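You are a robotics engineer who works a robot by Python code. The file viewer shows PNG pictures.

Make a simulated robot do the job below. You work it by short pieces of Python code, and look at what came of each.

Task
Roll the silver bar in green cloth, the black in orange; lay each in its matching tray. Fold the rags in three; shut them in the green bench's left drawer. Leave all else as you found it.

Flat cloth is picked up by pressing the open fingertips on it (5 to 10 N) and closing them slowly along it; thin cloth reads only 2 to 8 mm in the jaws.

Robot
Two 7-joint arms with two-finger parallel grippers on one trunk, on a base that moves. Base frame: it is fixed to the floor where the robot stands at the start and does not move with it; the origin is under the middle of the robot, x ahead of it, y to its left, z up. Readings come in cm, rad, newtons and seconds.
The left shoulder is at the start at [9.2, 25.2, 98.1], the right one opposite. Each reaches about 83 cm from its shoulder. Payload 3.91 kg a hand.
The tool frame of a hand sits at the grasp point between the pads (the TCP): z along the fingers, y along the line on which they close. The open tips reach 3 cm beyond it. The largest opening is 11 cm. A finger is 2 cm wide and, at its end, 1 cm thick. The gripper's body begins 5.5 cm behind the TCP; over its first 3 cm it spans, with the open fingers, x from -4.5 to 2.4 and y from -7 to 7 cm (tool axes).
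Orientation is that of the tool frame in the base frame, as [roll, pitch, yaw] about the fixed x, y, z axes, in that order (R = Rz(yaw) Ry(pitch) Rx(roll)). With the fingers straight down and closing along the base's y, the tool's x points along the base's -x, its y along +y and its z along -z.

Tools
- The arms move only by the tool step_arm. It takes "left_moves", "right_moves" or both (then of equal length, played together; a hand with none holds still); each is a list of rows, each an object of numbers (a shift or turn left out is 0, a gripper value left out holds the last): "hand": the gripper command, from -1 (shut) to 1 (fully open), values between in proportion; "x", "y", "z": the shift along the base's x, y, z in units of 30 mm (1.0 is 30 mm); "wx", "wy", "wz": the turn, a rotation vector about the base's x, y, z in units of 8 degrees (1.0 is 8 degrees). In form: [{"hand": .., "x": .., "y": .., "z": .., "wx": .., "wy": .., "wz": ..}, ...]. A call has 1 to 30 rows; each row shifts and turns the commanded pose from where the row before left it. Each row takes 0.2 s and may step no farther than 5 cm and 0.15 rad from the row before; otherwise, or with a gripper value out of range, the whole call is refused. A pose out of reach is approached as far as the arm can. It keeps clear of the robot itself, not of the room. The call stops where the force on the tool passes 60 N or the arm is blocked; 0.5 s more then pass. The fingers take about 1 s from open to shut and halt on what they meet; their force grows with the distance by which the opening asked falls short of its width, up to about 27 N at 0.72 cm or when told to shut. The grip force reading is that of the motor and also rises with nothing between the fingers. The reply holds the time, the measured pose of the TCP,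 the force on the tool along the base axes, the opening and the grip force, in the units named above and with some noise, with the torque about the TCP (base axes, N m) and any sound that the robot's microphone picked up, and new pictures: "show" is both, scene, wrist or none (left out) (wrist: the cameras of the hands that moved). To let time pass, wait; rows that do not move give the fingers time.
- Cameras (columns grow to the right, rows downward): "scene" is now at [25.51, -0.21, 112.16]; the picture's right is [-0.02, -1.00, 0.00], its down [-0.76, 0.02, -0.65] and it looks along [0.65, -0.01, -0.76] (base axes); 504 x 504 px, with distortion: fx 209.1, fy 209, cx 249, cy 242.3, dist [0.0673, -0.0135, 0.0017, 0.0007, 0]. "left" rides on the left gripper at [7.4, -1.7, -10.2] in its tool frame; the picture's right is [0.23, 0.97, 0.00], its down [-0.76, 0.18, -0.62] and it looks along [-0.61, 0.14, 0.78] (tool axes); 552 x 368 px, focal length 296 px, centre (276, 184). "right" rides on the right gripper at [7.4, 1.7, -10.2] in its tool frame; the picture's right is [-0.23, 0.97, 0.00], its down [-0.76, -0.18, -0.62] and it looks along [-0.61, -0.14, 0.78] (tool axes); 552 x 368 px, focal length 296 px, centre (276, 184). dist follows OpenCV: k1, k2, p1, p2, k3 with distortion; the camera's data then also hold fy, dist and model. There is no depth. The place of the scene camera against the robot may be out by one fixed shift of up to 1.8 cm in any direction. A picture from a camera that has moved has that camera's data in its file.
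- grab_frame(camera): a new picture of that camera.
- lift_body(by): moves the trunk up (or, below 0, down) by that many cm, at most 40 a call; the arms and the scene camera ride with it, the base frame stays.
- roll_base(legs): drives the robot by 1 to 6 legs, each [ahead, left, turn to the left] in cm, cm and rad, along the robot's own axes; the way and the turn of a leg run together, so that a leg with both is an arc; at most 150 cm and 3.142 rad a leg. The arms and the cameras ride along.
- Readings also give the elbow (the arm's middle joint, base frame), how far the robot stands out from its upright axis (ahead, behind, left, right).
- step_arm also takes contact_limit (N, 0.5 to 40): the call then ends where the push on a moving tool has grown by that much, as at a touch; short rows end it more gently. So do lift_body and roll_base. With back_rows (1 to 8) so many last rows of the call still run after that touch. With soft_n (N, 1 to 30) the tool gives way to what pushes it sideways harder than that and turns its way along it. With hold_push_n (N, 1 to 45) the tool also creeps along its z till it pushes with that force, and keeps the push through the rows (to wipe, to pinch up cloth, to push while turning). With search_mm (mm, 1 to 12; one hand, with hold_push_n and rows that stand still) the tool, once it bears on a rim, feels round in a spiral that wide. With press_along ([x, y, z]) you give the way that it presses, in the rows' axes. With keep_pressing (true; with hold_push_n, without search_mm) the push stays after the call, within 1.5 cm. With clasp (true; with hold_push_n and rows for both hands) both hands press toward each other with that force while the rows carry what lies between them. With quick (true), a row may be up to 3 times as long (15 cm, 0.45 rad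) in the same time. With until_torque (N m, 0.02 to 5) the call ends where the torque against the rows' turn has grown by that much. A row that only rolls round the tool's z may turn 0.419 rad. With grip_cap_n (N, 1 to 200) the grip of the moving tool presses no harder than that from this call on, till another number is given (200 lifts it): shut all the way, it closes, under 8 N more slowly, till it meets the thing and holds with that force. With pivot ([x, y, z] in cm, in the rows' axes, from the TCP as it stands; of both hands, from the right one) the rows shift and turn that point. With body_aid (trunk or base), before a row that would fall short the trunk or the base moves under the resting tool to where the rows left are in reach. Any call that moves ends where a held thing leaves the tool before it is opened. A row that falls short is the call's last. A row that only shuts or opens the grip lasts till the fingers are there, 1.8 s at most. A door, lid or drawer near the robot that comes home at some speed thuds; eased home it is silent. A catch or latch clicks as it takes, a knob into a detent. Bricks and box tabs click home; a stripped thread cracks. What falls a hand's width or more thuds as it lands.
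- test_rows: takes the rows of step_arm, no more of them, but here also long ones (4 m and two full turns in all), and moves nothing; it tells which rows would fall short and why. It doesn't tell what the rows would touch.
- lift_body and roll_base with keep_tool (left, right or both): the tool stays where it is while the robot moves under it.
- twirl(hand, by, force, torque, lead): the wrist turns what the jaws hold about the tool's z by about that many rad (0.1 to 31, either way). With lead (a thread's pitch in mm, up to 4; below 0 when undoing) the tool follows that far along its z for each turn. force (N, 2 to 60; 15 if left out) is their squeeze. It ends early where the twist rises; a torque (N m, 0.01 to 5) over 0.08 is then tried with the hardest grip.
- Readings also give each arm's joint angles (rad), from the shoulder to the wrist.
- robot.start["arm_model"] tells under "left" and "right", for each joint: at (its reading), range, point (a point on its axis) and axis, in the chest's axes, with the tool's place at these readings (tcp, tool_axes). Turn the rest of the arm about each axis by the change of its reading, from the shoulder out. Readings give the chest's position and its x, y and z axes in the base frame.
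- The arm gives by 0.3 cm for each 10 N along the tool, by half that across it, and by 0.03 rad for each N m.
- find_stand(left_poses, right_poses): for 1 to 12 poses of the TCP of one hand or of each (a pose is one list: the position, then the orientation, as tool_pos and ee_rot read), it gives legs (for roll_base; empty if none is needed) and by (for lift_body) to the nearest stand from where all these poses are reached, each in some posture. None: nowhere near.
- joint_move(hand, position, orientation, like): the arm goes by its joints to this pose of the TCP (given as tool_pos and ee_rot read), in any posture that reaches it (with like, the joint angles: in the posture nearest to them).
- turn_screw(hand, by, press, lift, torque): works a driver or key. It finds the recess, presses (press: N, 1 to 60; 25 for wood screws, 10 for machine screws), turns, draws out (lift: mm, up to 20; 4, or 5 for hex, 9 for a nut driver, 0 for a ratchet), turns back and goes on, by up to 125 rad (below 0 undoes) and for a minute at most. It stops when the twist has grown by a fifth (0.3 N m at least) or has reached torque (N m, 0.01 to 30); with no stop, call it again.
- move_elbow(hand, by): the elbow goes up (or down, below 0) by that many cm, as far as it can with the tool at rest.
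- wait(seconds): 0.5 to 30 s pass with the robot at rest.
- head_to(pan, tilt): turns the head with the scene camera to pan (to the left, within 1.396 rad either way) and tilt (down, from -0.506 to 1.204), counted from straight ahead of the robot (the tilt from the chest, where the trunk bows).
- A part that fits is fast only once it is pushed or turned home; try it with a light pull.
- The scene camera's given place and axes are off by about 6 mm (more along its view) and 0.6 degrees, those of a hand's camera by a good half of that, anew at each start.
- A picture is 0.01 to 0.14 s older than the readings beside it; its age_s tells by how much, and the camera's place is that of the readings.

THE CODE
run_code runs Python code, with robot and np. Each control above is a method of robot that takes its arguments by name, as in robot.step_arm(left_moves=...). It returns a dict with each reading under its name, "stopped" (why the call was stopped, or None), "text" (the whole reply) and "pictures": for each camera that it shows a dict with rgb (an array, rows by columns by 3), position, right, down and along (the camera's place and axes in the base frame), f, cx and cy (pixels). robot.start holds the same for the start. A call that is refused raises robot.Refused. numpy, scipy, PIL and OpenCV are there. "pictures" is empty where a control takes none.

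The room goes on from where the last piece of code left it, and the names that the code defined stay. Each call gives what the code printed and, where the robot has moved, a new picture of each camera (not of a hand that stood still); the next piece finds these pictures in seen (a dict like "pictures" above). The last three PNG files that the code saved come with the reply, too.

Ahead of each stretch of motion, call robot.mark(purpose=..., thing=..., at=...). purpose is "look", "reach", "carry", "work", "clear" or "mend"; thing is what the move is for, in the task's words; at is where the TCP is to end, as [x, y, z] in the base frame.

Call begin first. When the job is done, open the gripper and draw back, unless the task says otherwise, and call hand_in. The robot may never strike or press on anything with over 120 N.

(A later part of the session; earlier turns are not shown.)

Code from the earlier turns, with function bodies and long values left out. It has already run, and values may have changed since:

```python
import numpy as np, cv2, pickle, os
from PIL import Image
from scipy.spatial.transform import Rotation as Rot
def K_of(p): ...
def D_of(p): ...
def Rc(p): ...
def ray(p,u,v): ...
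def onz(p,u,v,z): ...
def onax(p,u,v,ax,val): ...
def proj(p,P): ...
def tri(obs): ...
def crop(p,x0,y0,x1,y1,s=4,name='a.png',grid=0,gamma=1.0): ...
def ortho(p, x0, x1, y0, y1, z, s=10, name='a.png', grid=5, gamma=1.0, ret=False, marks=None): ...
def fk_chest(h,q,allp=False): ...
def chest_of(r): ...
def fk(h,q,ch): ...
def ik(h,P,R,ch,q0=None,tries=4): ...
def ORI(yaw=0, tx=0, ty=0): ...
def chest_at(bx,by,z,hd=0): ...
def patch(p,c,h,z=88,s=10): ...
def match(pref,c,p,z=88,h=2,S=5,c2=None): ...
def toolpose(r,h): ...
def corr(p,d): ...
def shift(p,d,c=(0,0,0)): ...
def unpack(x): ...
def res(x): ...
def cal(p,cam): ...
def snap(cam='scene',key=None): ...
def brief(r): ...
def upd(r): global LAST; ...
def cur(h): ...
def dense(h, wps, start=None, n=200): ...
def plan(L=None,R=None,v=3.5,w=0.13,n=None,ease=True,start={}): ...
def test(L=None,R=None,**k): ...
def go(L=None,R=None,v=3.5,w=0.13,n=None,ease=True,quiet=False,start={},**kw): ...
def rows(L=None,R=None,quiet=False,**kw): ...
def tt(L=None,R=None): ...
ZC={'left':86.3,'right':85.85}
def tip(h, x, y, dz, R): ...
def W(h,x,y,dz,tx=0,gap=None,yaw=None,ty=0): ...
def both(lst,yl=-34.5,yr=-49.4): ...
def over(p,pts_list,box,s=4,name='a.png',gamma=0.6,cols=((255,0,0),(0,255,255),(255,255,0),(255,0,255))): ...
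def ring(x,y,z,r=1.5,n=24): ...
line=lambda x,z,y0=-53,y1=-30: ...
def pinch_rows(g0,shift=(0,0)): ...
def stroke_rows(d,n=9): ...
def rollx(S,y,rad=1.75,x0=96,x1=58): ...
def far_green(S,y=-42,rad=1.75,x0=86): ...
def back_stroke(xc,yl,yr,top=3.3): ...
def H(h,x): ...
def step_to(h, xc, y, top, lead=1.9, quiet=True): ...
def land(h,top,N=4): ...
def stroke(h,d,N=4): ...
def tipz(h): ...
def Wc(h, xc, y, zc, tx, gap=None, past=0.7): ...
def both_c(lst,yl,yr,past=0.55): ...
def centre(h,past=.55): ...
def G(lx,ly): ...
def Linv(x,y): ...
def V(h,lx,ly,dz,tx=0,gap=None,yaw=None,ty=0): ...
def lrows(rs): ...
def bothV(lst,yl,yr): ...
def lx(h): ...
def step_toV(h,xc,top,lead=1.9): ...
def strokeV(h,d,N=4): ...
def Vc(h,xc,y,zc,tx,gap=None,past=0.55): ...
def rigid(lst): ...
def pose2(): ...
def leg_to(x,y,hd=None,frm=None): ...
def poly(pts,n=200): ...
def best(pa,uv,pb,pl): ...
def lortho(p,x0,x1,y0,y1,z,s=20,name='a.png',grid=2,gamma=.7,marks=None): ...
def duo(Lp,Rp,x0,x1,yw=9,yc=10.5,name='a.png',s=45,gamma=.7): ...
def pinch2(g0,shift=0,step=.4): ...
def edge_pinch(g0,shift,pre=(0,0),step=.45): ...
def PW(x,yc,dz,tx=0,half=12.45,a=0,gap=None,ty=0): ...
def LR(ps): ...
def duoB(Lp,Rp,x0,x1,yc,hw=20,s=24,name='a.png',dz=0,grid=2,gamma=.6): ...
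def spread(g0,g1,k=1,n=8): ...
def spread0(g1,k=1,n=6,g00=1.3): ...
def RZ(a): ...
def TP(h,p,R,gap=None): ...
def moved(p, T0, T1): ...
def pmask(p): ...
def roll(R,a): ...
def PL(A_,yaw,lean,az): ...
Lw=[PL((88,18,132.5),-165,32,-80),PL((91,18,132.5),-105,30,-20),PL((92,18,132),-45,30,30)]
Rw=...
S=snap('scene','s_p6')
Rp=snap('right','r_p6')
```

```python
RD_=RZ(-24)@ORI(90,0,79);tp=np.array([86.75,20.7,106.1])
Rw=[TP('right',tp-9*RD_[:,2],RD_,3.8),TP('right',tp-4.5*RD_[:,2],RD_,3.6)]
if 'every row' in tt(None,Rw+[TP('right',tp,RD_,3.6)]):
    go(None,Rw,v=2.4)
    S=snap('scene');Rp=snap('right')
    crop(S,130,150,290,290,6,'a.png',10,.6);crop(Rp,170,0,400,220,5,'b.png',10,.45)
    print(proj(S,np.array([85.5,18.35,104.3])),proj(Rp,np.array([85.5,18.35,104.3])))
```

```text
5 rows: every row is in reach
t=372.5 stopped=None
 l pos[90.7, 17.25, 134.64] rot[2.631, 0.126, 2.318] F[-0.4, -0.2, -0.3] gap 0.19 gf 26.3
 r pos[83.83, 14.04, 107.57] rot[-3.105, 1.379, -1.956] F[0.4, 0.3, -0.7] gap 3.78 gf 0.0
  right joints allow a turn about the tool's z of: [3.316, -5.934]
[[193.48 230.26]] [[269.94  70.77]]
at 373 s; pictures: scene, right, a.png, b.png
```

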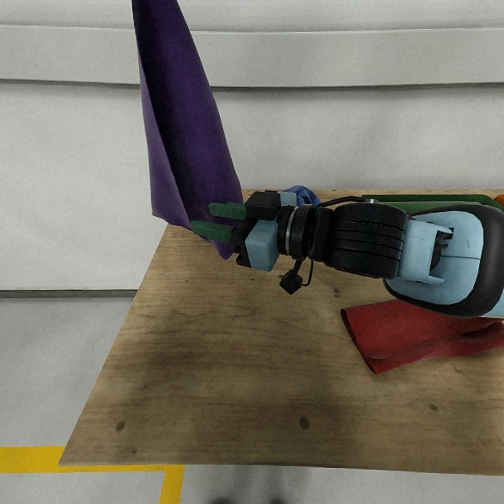

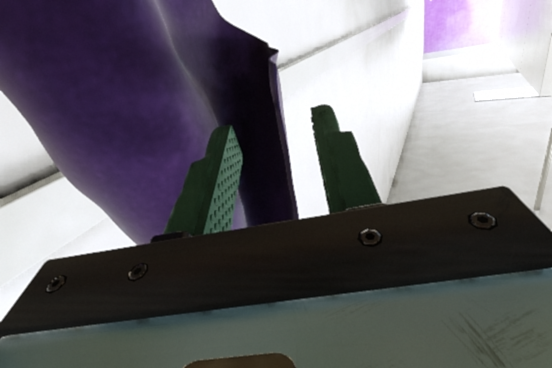

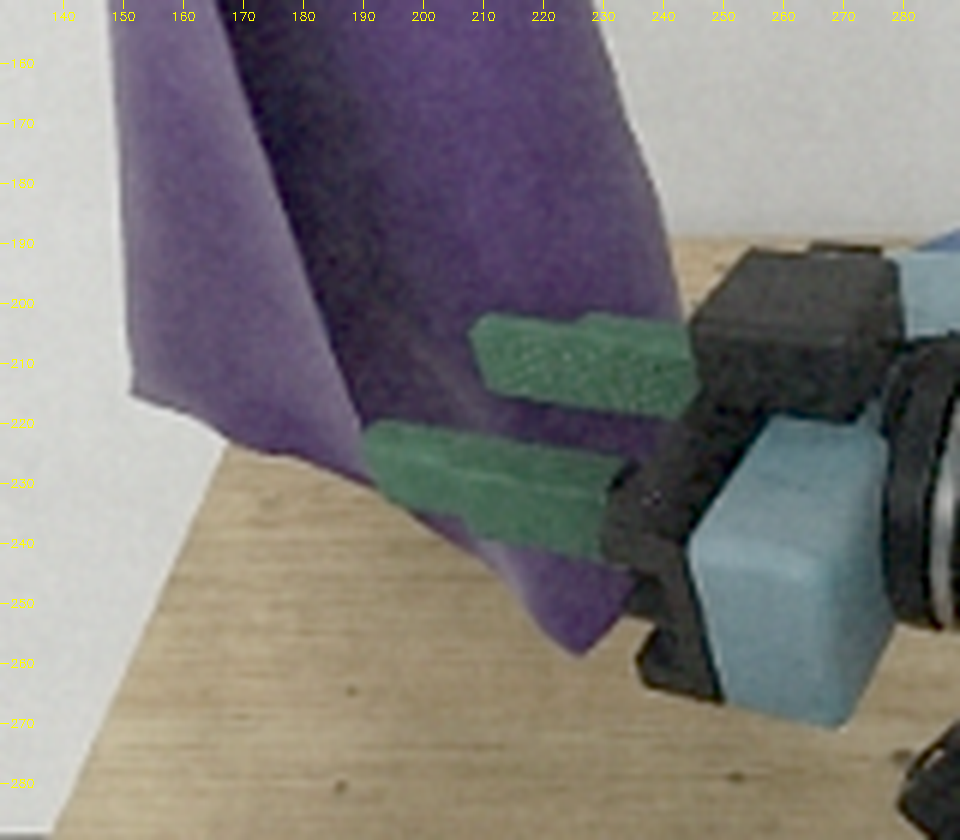

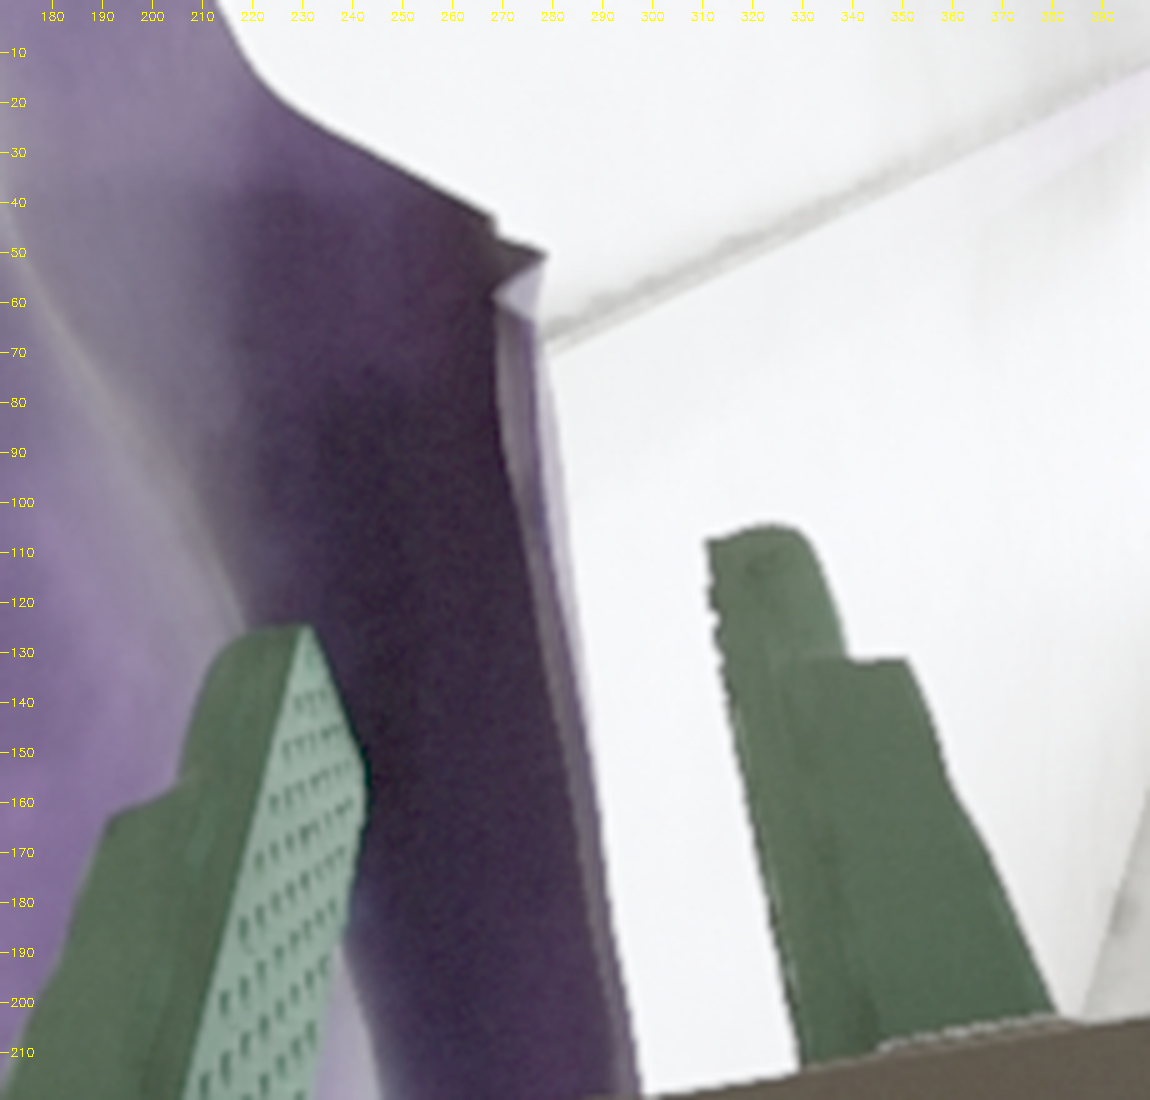

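```python
tp2=tp-.2*RD_[:,2]+[0,0,-.4]
go(None,[TP('right',tp2,RD_,3.4)],v=1.8,quiet=True)
r=rows(R=[dict(gap=0)])
S=snap('scene');Rp=snap('right')
crop(S,110,150,270,290,6,'a.png',10,.6);crop(Rp,170,0,400,220,4,'b.png',10,.45)
tl=cur('left')[0]+3*cur('left')[1][:,2];tr=cur('right')[0]+3*cur('right')[1][:,2];print(tl,tr,np.linalg.norm(tl-tr))
```

```text
t=374.9 stopped=None
 l pos[90.7, 17.25, 134.65] rot[2.631, 0.126, 2.318] F[-0.2, 0.0, -0.4] gap 0.19 gf 26.0
 r pos[85.38, 17.83, 106.29] rot[-3.14, 1.375, -1.99] F[0.5, 0.3, -0.6] gap 0.19 gf 27.3
  right joints allow a turn about the tool's z of: [3.316, -5.934]
[ 92.    18.01 132.05] [ 86.58  20.52 105.71] 27.015055392894137
at 375 s; pictures: scene, right, a.png, b.png
```

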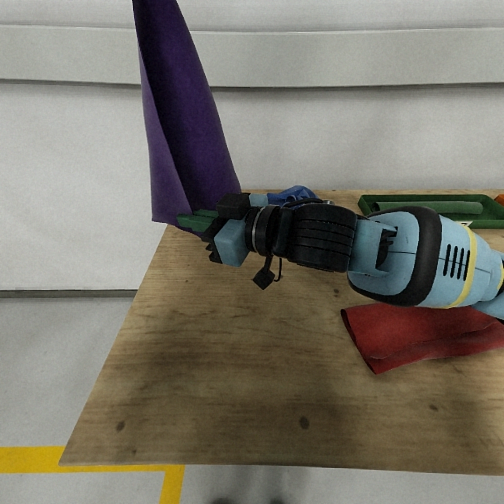

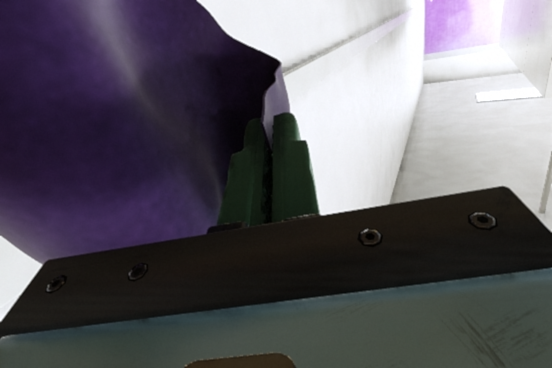

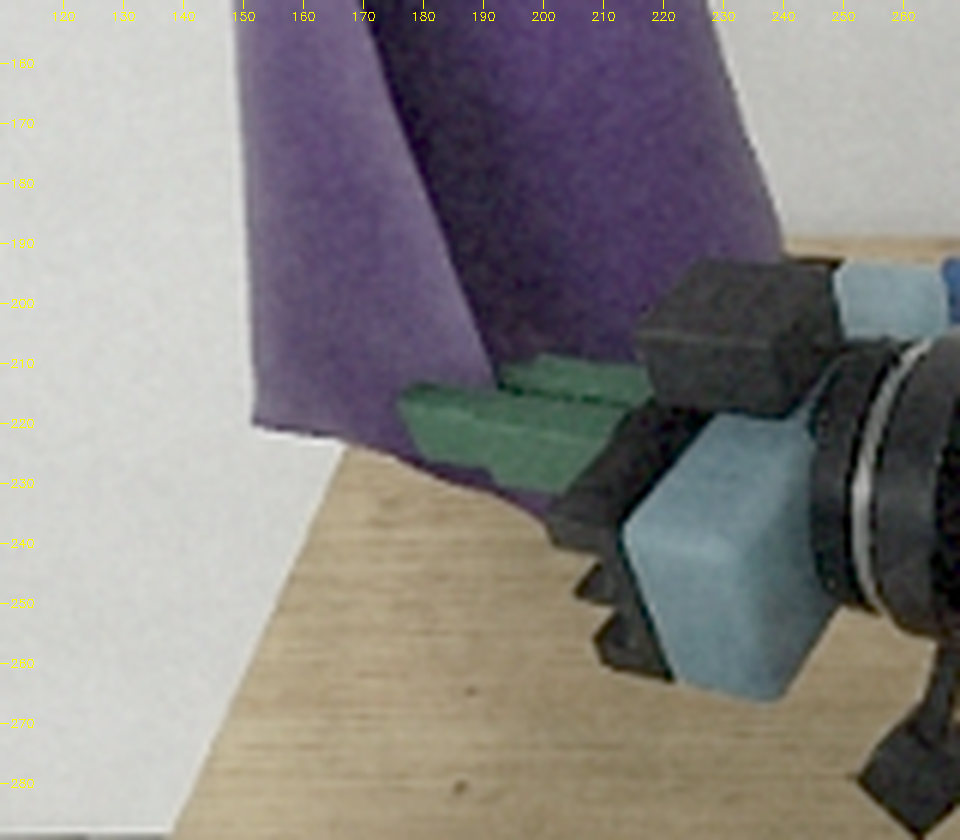

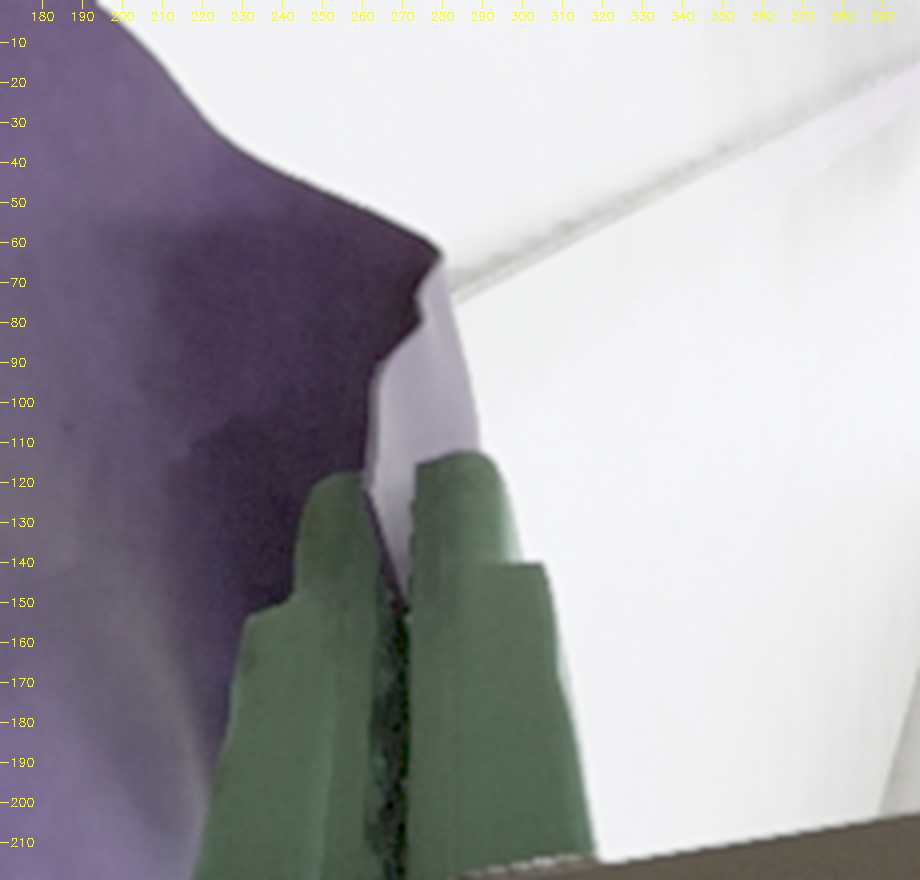

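```python
Lw=[PL((88,21,133),-32,26,15),PL((83,23,126),-15,20,0),PL((79,23.5,117),0,12,0)]
Rw=[TP('right',(85,6,111),RZ(-14)@ORI(90,0,50)),TP('right',(82,-1.3,114.8),RZ(-5)@ORI(90,5,22)),TP('right',(79,-3.5,116.6),ORI(90,12,0))]
rw,_=plan(Lw,Rw,v=2.8);pl=cur('left');pr=cur('right')
def tipdist(rw):
    st={h:[cur(h)[0].copy(),cur(h)[1].copy()] for h in('left','right')};o=[]
    for i in range(len(rw['left_moves'])):
        t=[]
        for h in st:
            m=rw[h+'_moves'][i];st[h][0]+=3*np.array([m['x'],m['y'],m['z']]);st[h][1]=Rot.from_rotvec(np.radians(8*np.array([m['wx'],m['wy'],m['wz']]))).as_matrix()@st[h][1];t.append(st[h][0]+3*st[h][1][:,2])
        o.append(round(float(np.linalg.norm(t[0]-t[1])),1))
    return o
print(tipdist(rw))
if 'every row' in tt(Lw,Rw) and max(tipdist(rw))<27.5:
    robot.mark(purpose='carry',thing='purple rag: spread it',at=[float(v) for v in Lw[-1][0]])
    go(Lw,Rw,v=2.8)
    S=snap('scene','s_p7');Rp=snap('right');Lp=snap('left')
```

```text
[26.7, 26.3, 26.0, 25.9, 26.1, 26.5, 27.0, 27.0, 26.9, 26.9, 26.7, 26.7, 26.7, 26.9, 27.0]
11 rows: every row is in reach
t=379.0 stopped=None
 l pos[78.38, 23.42, 120.0] rot[-3.129, 0.208, -3.128] F[0.0, -4.9, 0.4] gap 0.19 gf 26.3
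 r pos[78.37, -3.43, 119.51] rot[-2.932, 0.0, -1.574] F[0.3, 5.4, -1.2] gap 0.19 gf 27.0
  left joints allow a turn about the tool's z of: [4.363, -1.745]
  right joints allow a turn about the tool's z of: [3.142, -2.967]
at 379 s; pictures: scene, right, left
```

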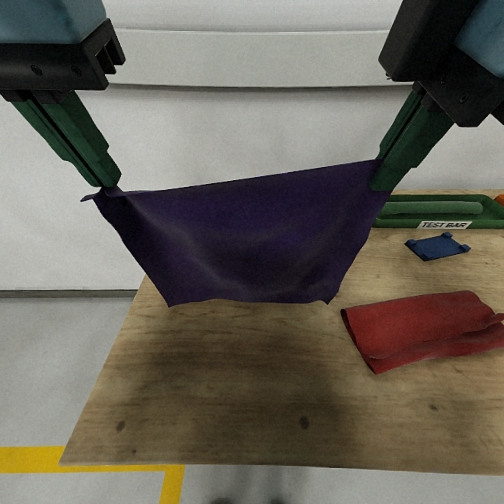

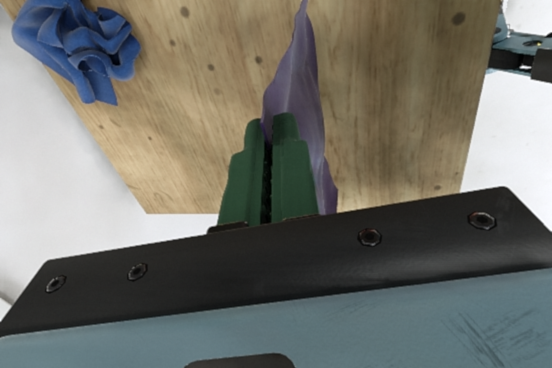

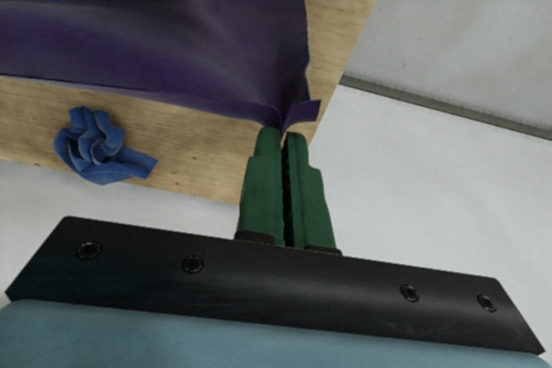

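```python
for uv in((169.5,306.5),(250,301),(329,304.5)):
    print([onax(S,*uv,0,x).round(1) for x in(77.5,79,80.5)])
print(tri([(S,329,304.5),(Rp,306,-1)]))
def P2(x,yc,dz,txl=0,txr=0,half=13.25,gap=None,dxl=0,dzl=0):
    return [W('left',x+dxl,yc+half,dz+dzl,txl,gap,0),W('right',x,yc-half,dz,txr,gap,90)]
path=[P2(80.5,10,28,12,12),P2(84,10,25.5,12,10),P2(92,10,17,10,8),P2(99,10,8,8,8),P2(96,10,5.5,5,22),P2(92.5,10,1,0,42)]
tt(*LR(path))
```

```text
[array([77.5, 22.8, 93.9]), array([79. , 23.9, 91. ]), array([80.5, 25.1, 88.1])]
[array([77.5,  9. , 95.7]), array([79. ,  8.9, 92.9]), array([80.5,  8.9, 90.2])]
[array([77.5, -4.4, 94.8]), array([79. , -5.5, 92. ]), array([80.5, -6.7, 89.2])]
(array([79.98, -5.73, 90.97]), [array([-1.8, -2.1]), array([ 3.1, -3.7])])
13 rows: every row is in reach
at 381 s; pictures: scene
```

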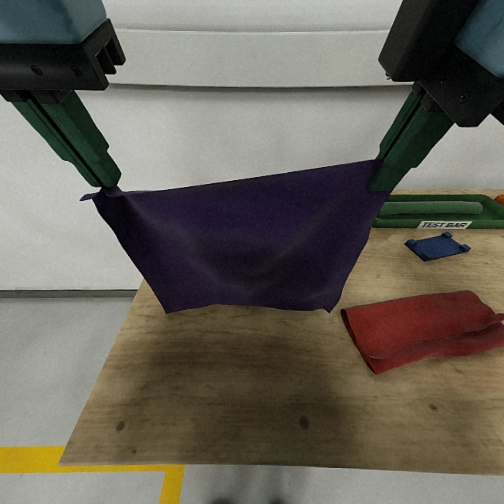

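```python
robot.mark(purpose='carry',thing='purple rag: to the front of the bench',at=[61,23.5,120])
r=upd(robot.roll_base(legs=[leg_to(21.5,9.5,0)]));brief(r);print(pose2())
upd(robot.wait(seconds=.6))
S=snap('scene','s_p8');Rp=snap('right');Lp=snap('left')
crop(S,60,140,420,380,3,'a.png',10,.55)
```

```text
t=383.5 stopped=None
 l pos[60.83, 24.0, 119.97] rot[-3.129, 0.208, -3.124] F[0.2, -4.7, 0.6] gap 0.19 gf 26.0
 r pos[60.92, -2.83, 119.49] rot[-2.932, 0.0, -1.571] F[0.1, 5.0, -1.1] gap 0.19 gf 27.0
[20.91  9.67  0.01]
at 385 s; pictures: scene, right, left, a.png
```

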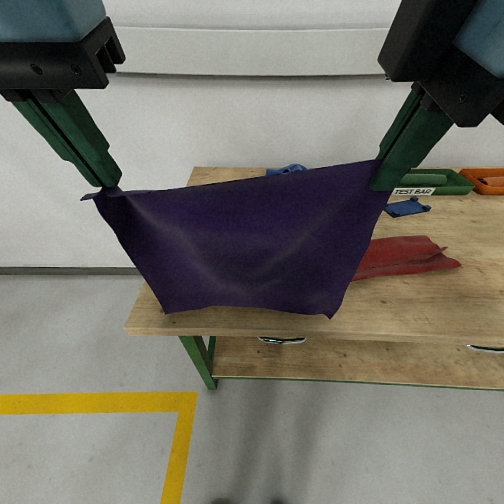

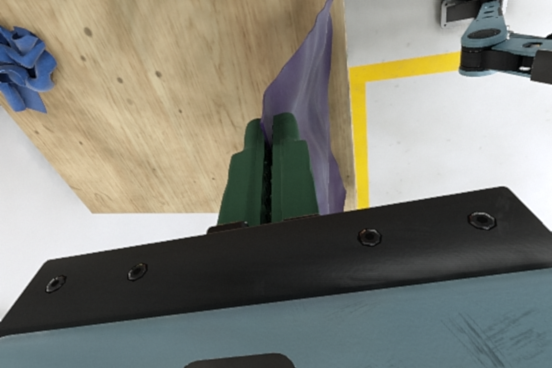

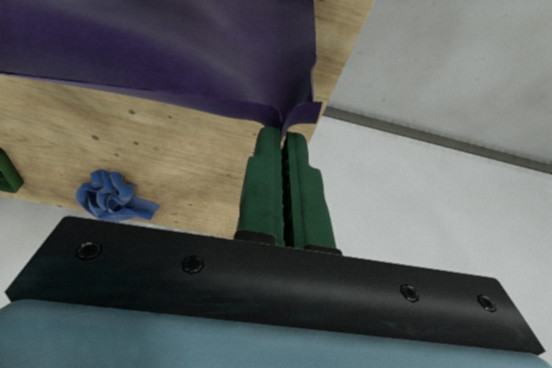

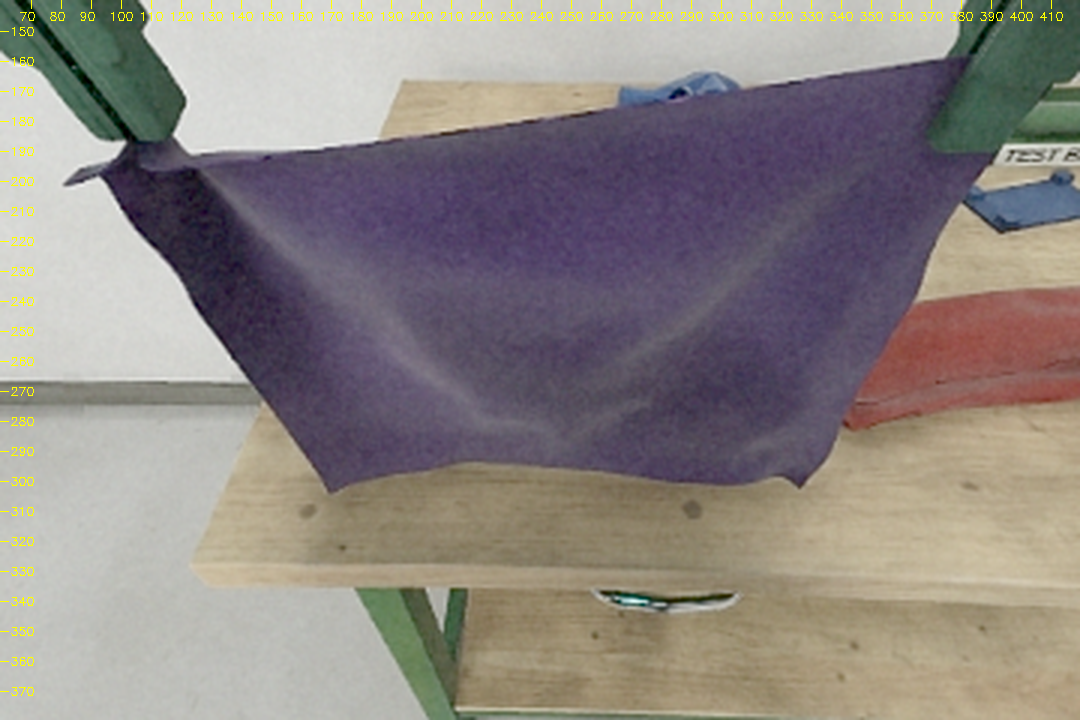

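```python
yc=10.6
path=[P2(63,yc,27.2,12,12,13.3),P2(66,yc,24.6,12,10),P2(73.5,yc,17,10,8),P2(81,yc,8.8,6,8)]
if 'every row' in tt(*LR(path+[P2(82.5,yc,6.5,5,10),P2(79,yc,5,3,24),P2(75.5,yc,1,0,42)])):
    robot.mark(purpose='work',thing='purple rag: lay it down for the first fold',at=[float(v) for v in path[-1][0][0]])
    go(*LR(path),v=2.0)
    S=snap('scene');Lp=snap('left');Rp=snap('right')
    ortho(S,56,92,-14,34,86.2,20,'a.png',2,.6)
```

```text
11 rows: every row is in reach
t=391.2 stopped=None
 l pos[80.63, 23.79, 98.2] rot[3.14, 0.106, 3.138] F[0.0, -3.8, 0.3] gap 0.19 gf 26.3
 r pos[80.59, -2.63, 97.67] rot[-3.004, 0.002, -1.567] F[0.0, 4.1, -0.7] gap 0.19 gf 26.7
  left joints allow a turn about the tool's z of: [3.84, -2.094]
  right joints allow a turn about the tool's z of: [3.491, -2.269]
at 391 s; pictures: scene, right, left, a.png
```

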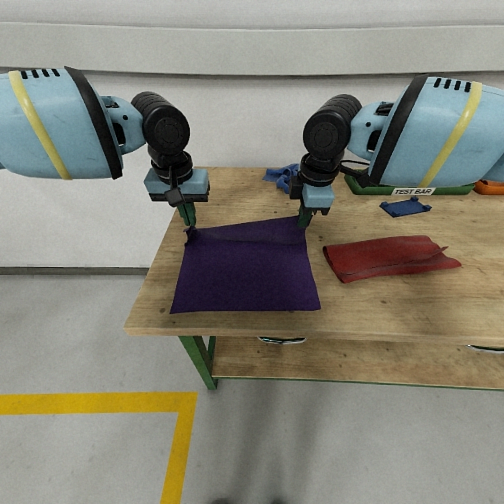

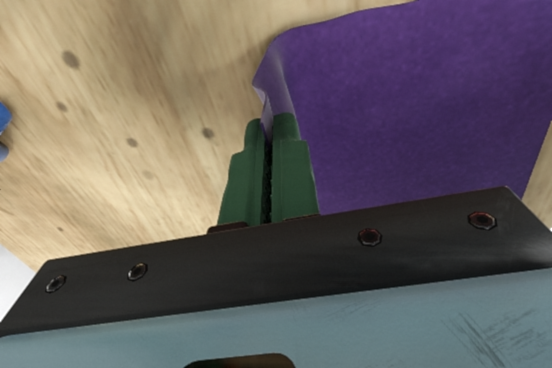

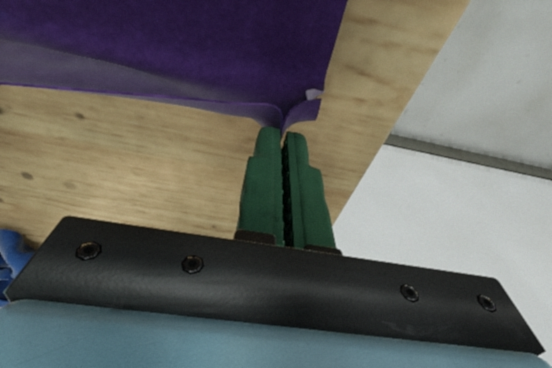

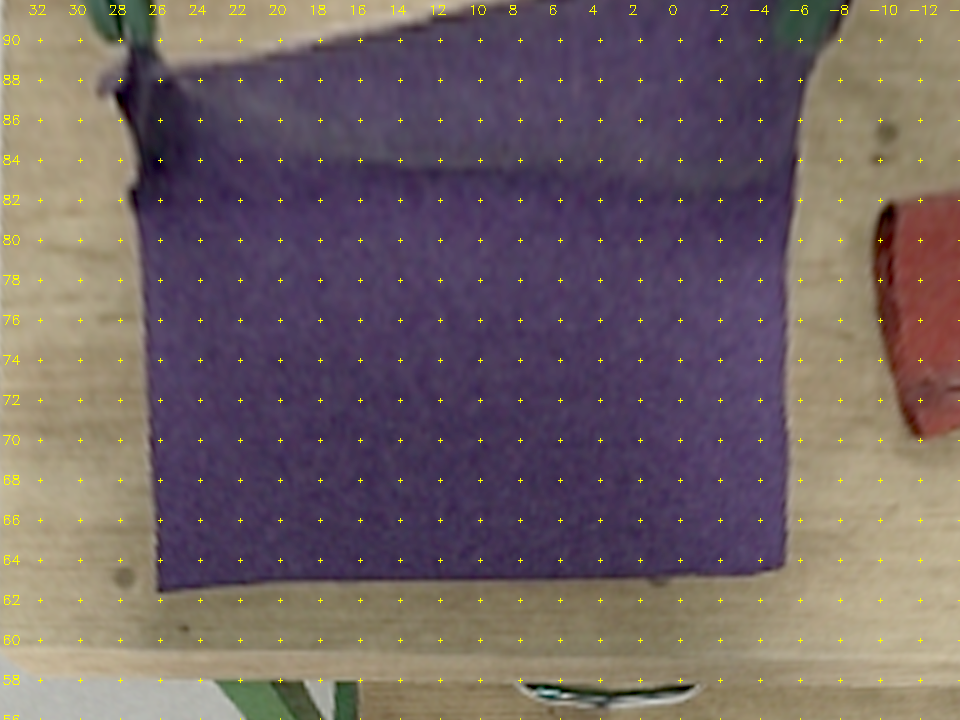

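```python
def P3(x,dz,txl,txr,dzr=None,yl=22.4,yr=-3.3): return [W('left',x-.3,yl,dz,txl,None,0),W('right',x+.2,yr,dz if dzr is None else dzr,txr,None,90)]
path=[P3(82.3,6.8,4,10,None,23,-3),P3(79.3,5.0,2,25),P3(76.6,2.4,0,38,2.6),P3(75.8,.8,0,42,1.4)]
if 'every row' in tt(*LR(path)):
    robot.mark(purpose='work',thing='purple rag: first fold',at=[float(v) for v in path[-1][0][0]])
    go(*LR(path),v=1.4)
    S=snap('scene');Lp=snap('left');Rp=snap('right')
    ortho(S,56,92,-14,34,86.4,20,'a.png',2,.6)
    duoB(Lp,Rp,68,88,10.5,18,26,'b.png',.3,1)
```

```text
5 rows: every row is in reach
t=394.0 stopped=None
 l pos[75.59, 22.5, 90.01] rot[3.138, -0.004, 3.14] F[0.1, -0.7, 0.5] gap 0.19 gf 26.3
 r pos[74.05, -3.39, 89.41] rot[-2.405, 0.005, -1.569] F[0.4, 0.8, -0.5] gap 0.19 gf 27.0
  left joints allow a turn about the tool's z of: [4.014, -1.92]
  right joints allow a turn about the tool's z of: [4.363, -3.665]
at 394 s; pictures: scene, right, left, a.png, b.png
```

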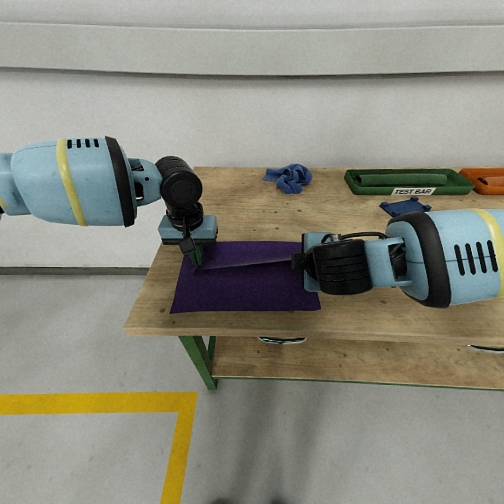

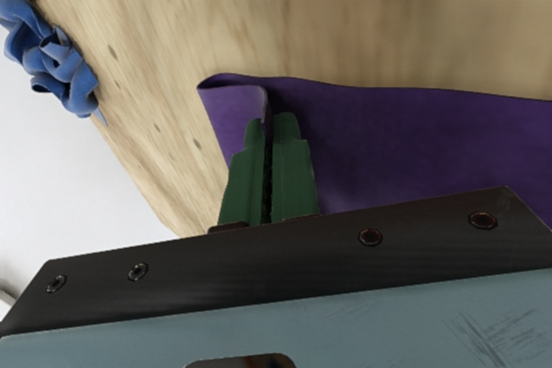

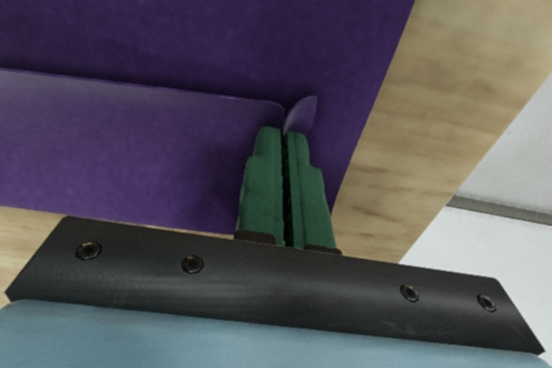

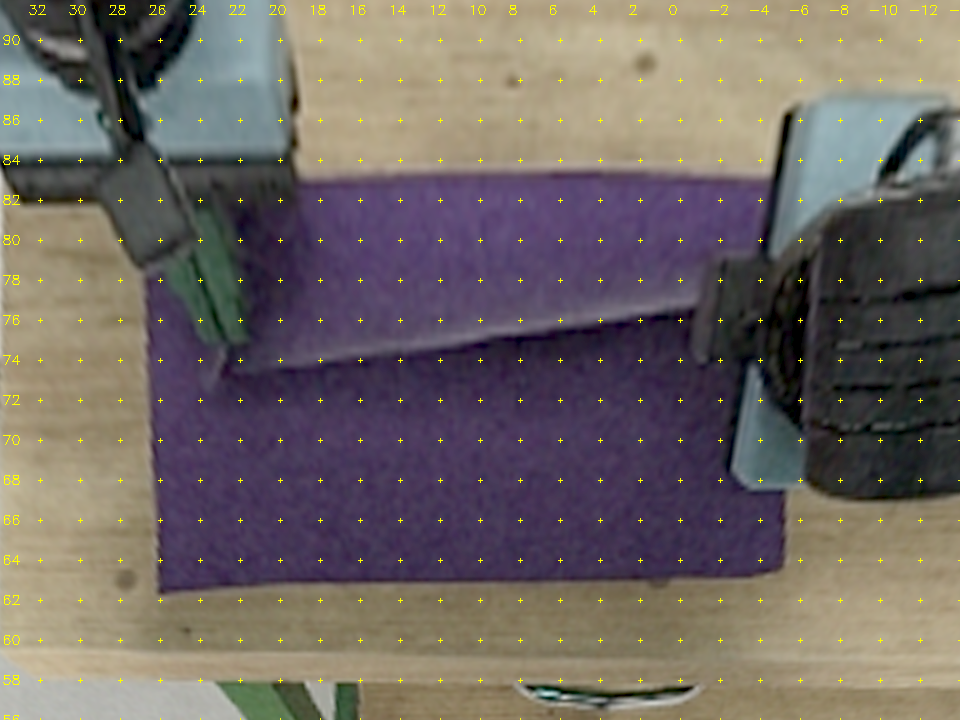

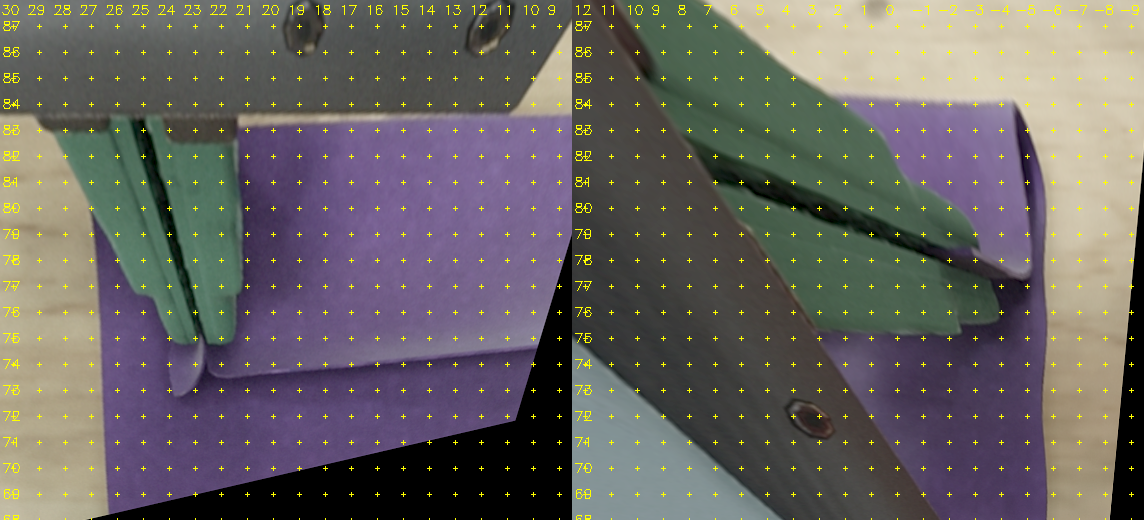

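```python
sp=[{k.replace('x','y'):v for k,v in ro.items()} for ro in spread0(3.4)]
rows(L=sp,hold_push_n=3)
Lp0=snap('left')
pl=cur('left')[0]
robot.mark(purpose='reach',thing='purple rag: free edge',at=[64.8,23.8,89.4])
Lw=[W('left',pl[0],pl[1],1.5,0,3.4,0),W('left',pl[0]-1,pl[1],4,0,3.4,-8),W('left',70,23.8,5.5,0,3.6,-50),W('left',65.5,23.7,4.0,0,3.7,-89)]
Rw=[W('right',75.5,-3.3,2.0,42,1.7,90),W('right',72.8,-3.3,3.6,36,2.6,90),W('right',69,-3.2,5.0,17,3.4,90),W('right',65.8,-3.0,4.0,0,3.7,91)]
if 'every row' in tt(Lw,Rw):
    go(Lw,Rw,v=1.8,w=.14)
    S=snap('scene');Lp=snap('left');Rp=snap('right')
    ortho(S,56,92,-14,34,86.4,20,'a.png',2,.6)
    duoB(Lp,Rp,58,86,10.5,18,26,'b.png',0,1)
```

```text
t=396.3 stopped=None
 l pos[75.58, 24.12, 89.53] rot[-3.14, -0.003, 3.14] F[0.0, -1.7, 3.0] gap 3.43 gf 0.7
 r pos[74.03, -3.4, 89.4] rot[-2.407, 0.005, -1.569] F[0.5, 0.6, -0.5] gap 0.19 gf 26.6
  left joints allow a turn about the tool's z of: [4.014, -1.92]
11 rows: every row is in reach
t=399.5 stopped=None
 l pos[65.57, 23.78, 93.15] rot[3.135, 0.004, 1.585] F[0.1, -0.1, 0.2] gap 3.73 gf 0.0
 r pos[65.8, -3.02, 92.93] rot[-3.141, 0.0, -1.555] F[0.4, 0.4, -0.2] gap 3.51 gf 0.1
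  left joints allow a turn about the tool's z of: [2.793, -3.142]
  right joints allow a turn about the tool's z of: [3.142, -2.618]
at 399 s; pictures: scene, right, left, a.png, b.png
```

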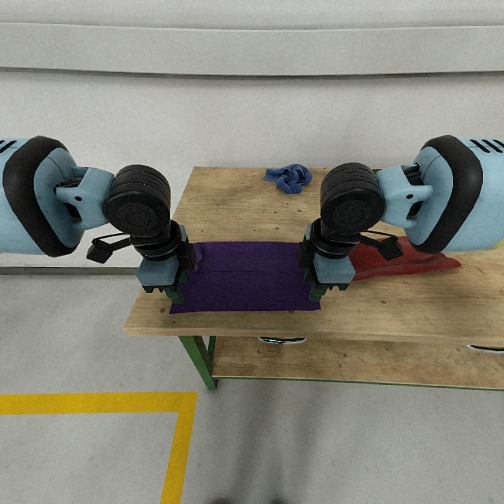

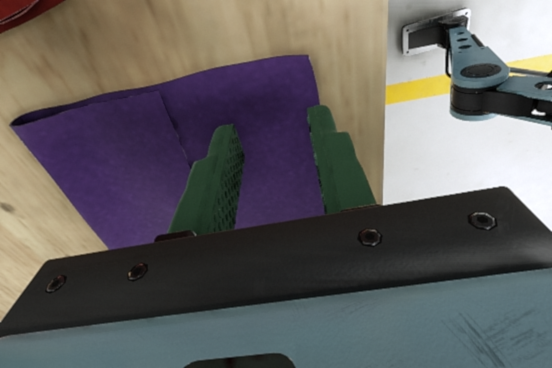

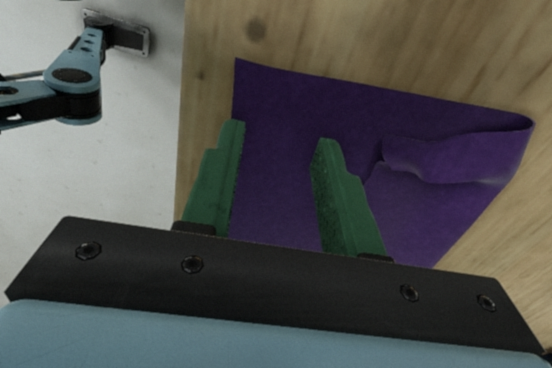

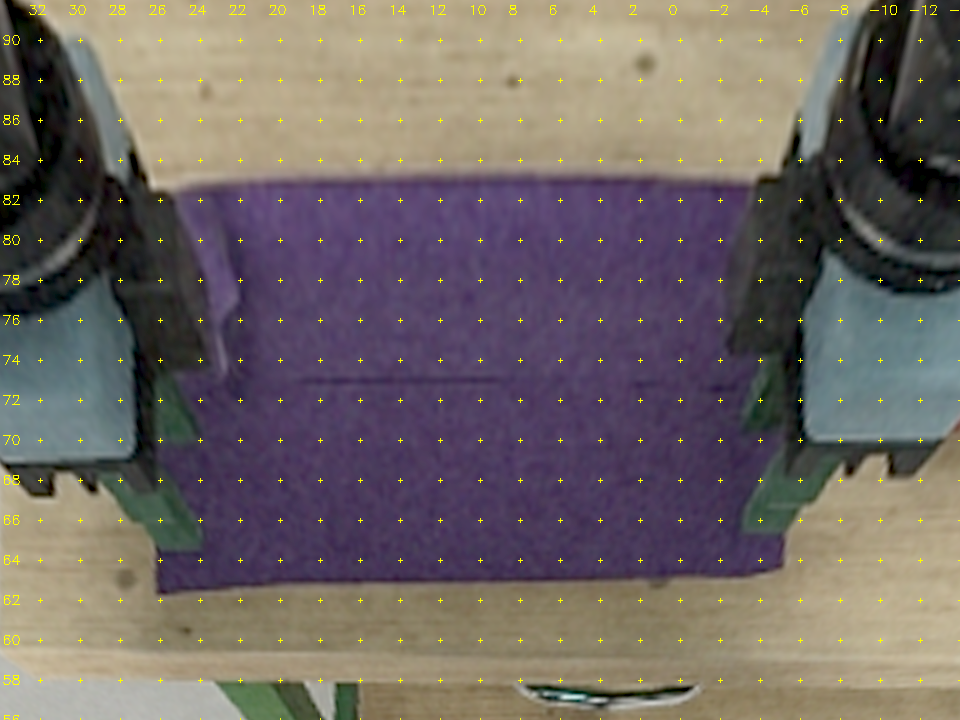

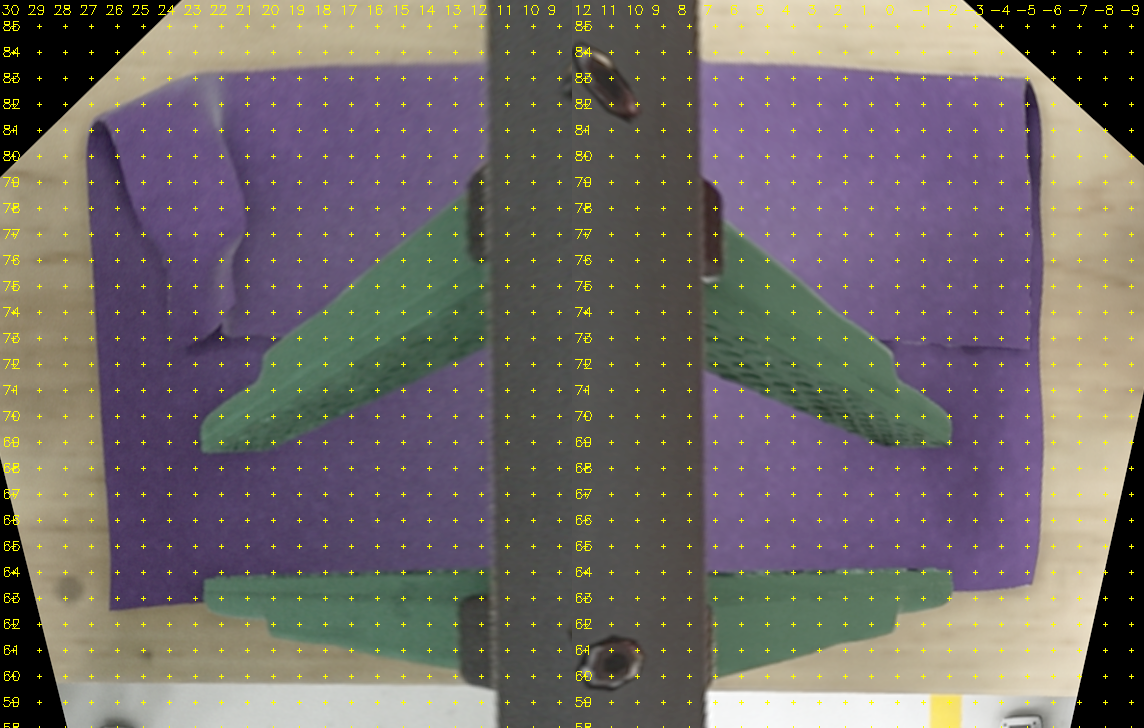

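```python
Lw=[W('left',64.85,23.9,.5,0,3.8,-89)];Rw=[W('right',65.5,-3.2,.5,0,3.8,91)]
go(Lw,Rw,v=1.6,quiet=True)
Lp0=snap('left');Rp0=snap('right')
r=rows(L=edge_pinch(3.8,1.5),R=edge_pinch(3.8,1.5),hold_push_n=8)
Lp=snap('left');Rp=snap('right')
Image.fromarray(np.vstack([np.hstack([ortho(a,59,70,18,29,ZC['left'],45,None,1,.55,ret=True),ortho(b,59,70,-9,2,ZC['right'],45,None,1,.55,ret=True)]) for a,b in((Lp0,Rp0),(Lp,Rp))])).save('a.png')
```

```text
t=403.3 stopped=None
 l pos[66.19, 23.84, 89.31] rot[3.138, 0.0, 1.592] F[-1.7, -1.0, 9.4] gap 0.22 gf 27.4
 r pos[66.92, -3.11, 88.83] rot[-3.14, 0.0, -1.55] F[-1.5, 1.1, 7.5] gap 1.19 gf 25.7
  left joints allow a turn about the tool's z of: [2.618, -3.142]
  right joints allow a turn about the tool's z of: [3.142, -2.618]
at 403 s; pictures: scene, right, left, a.png
```

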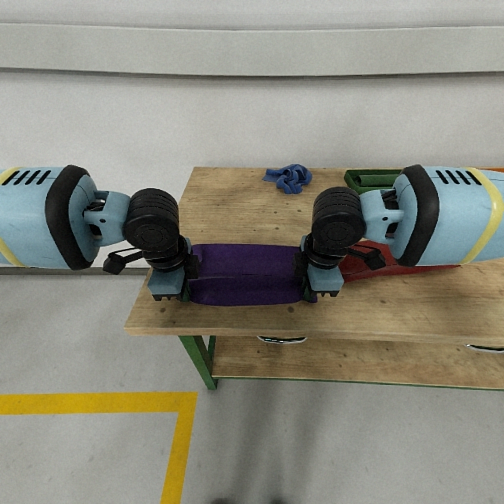

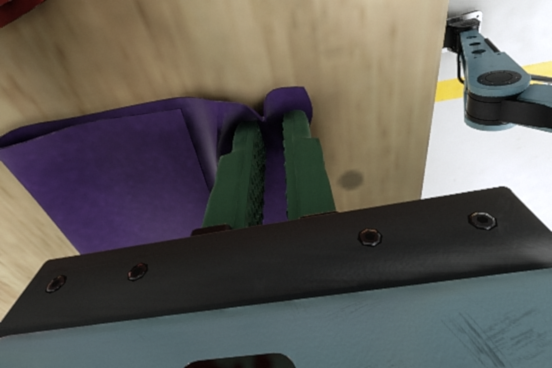

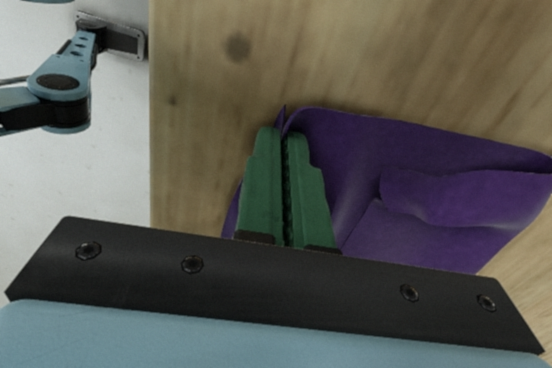

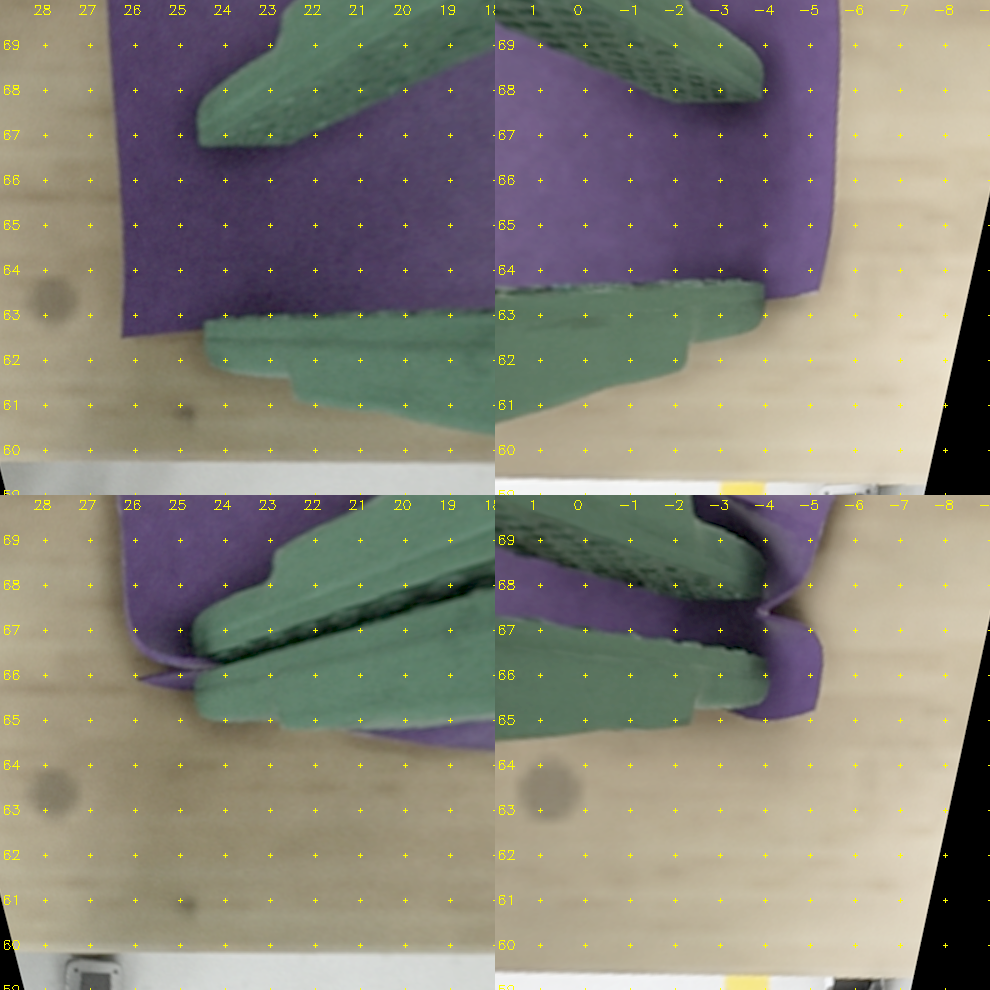

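```python
robot.mark(purpose='work',thing='purple rag: second fold',at=[78,23.9,91])
r=rows(L=[dict(z=.3),dict(z=.6),dict(z=.8),dict(z=.5)],R=[dict(z=.3),dict(z=.6),dict(z=.8),dict(z=.5)])
S=snap('scene');Lp=snap('left');Rp=snap('right')
Image.fromarray(np.vstack([Lp['rgb'][40:260,120:450],Rp['rgb'][40:260,120:450]])).resize((990,1320),Image.LANCZOS).point(lambda v:int(255*(v/255)**.6)).save('b.png')
```

```text
t=404.3 stopped=stopped in row 4 (right hand): the held thing left the tool; the commanded pose is now the measured one
 l pos[66.32, 23.91, 90.61] rot[3.14, -0.002, 1.592] F[0.1, -0.2, 0.1] gap 0.22 gf 27.2
 r pos[67.01, -3.18, 90.16] rot[3.138, -0.002, -1.552] F[0.2, 0.7, -0.6] gap 0.00 gf 21.0
  left joints allow a turn about the tool's z of: [2.618, -3.142]
  right joints allow a turn about the tool's z of: [3.142, -2.618]
at 404 s; pictures: scene, right, left, b.png
```

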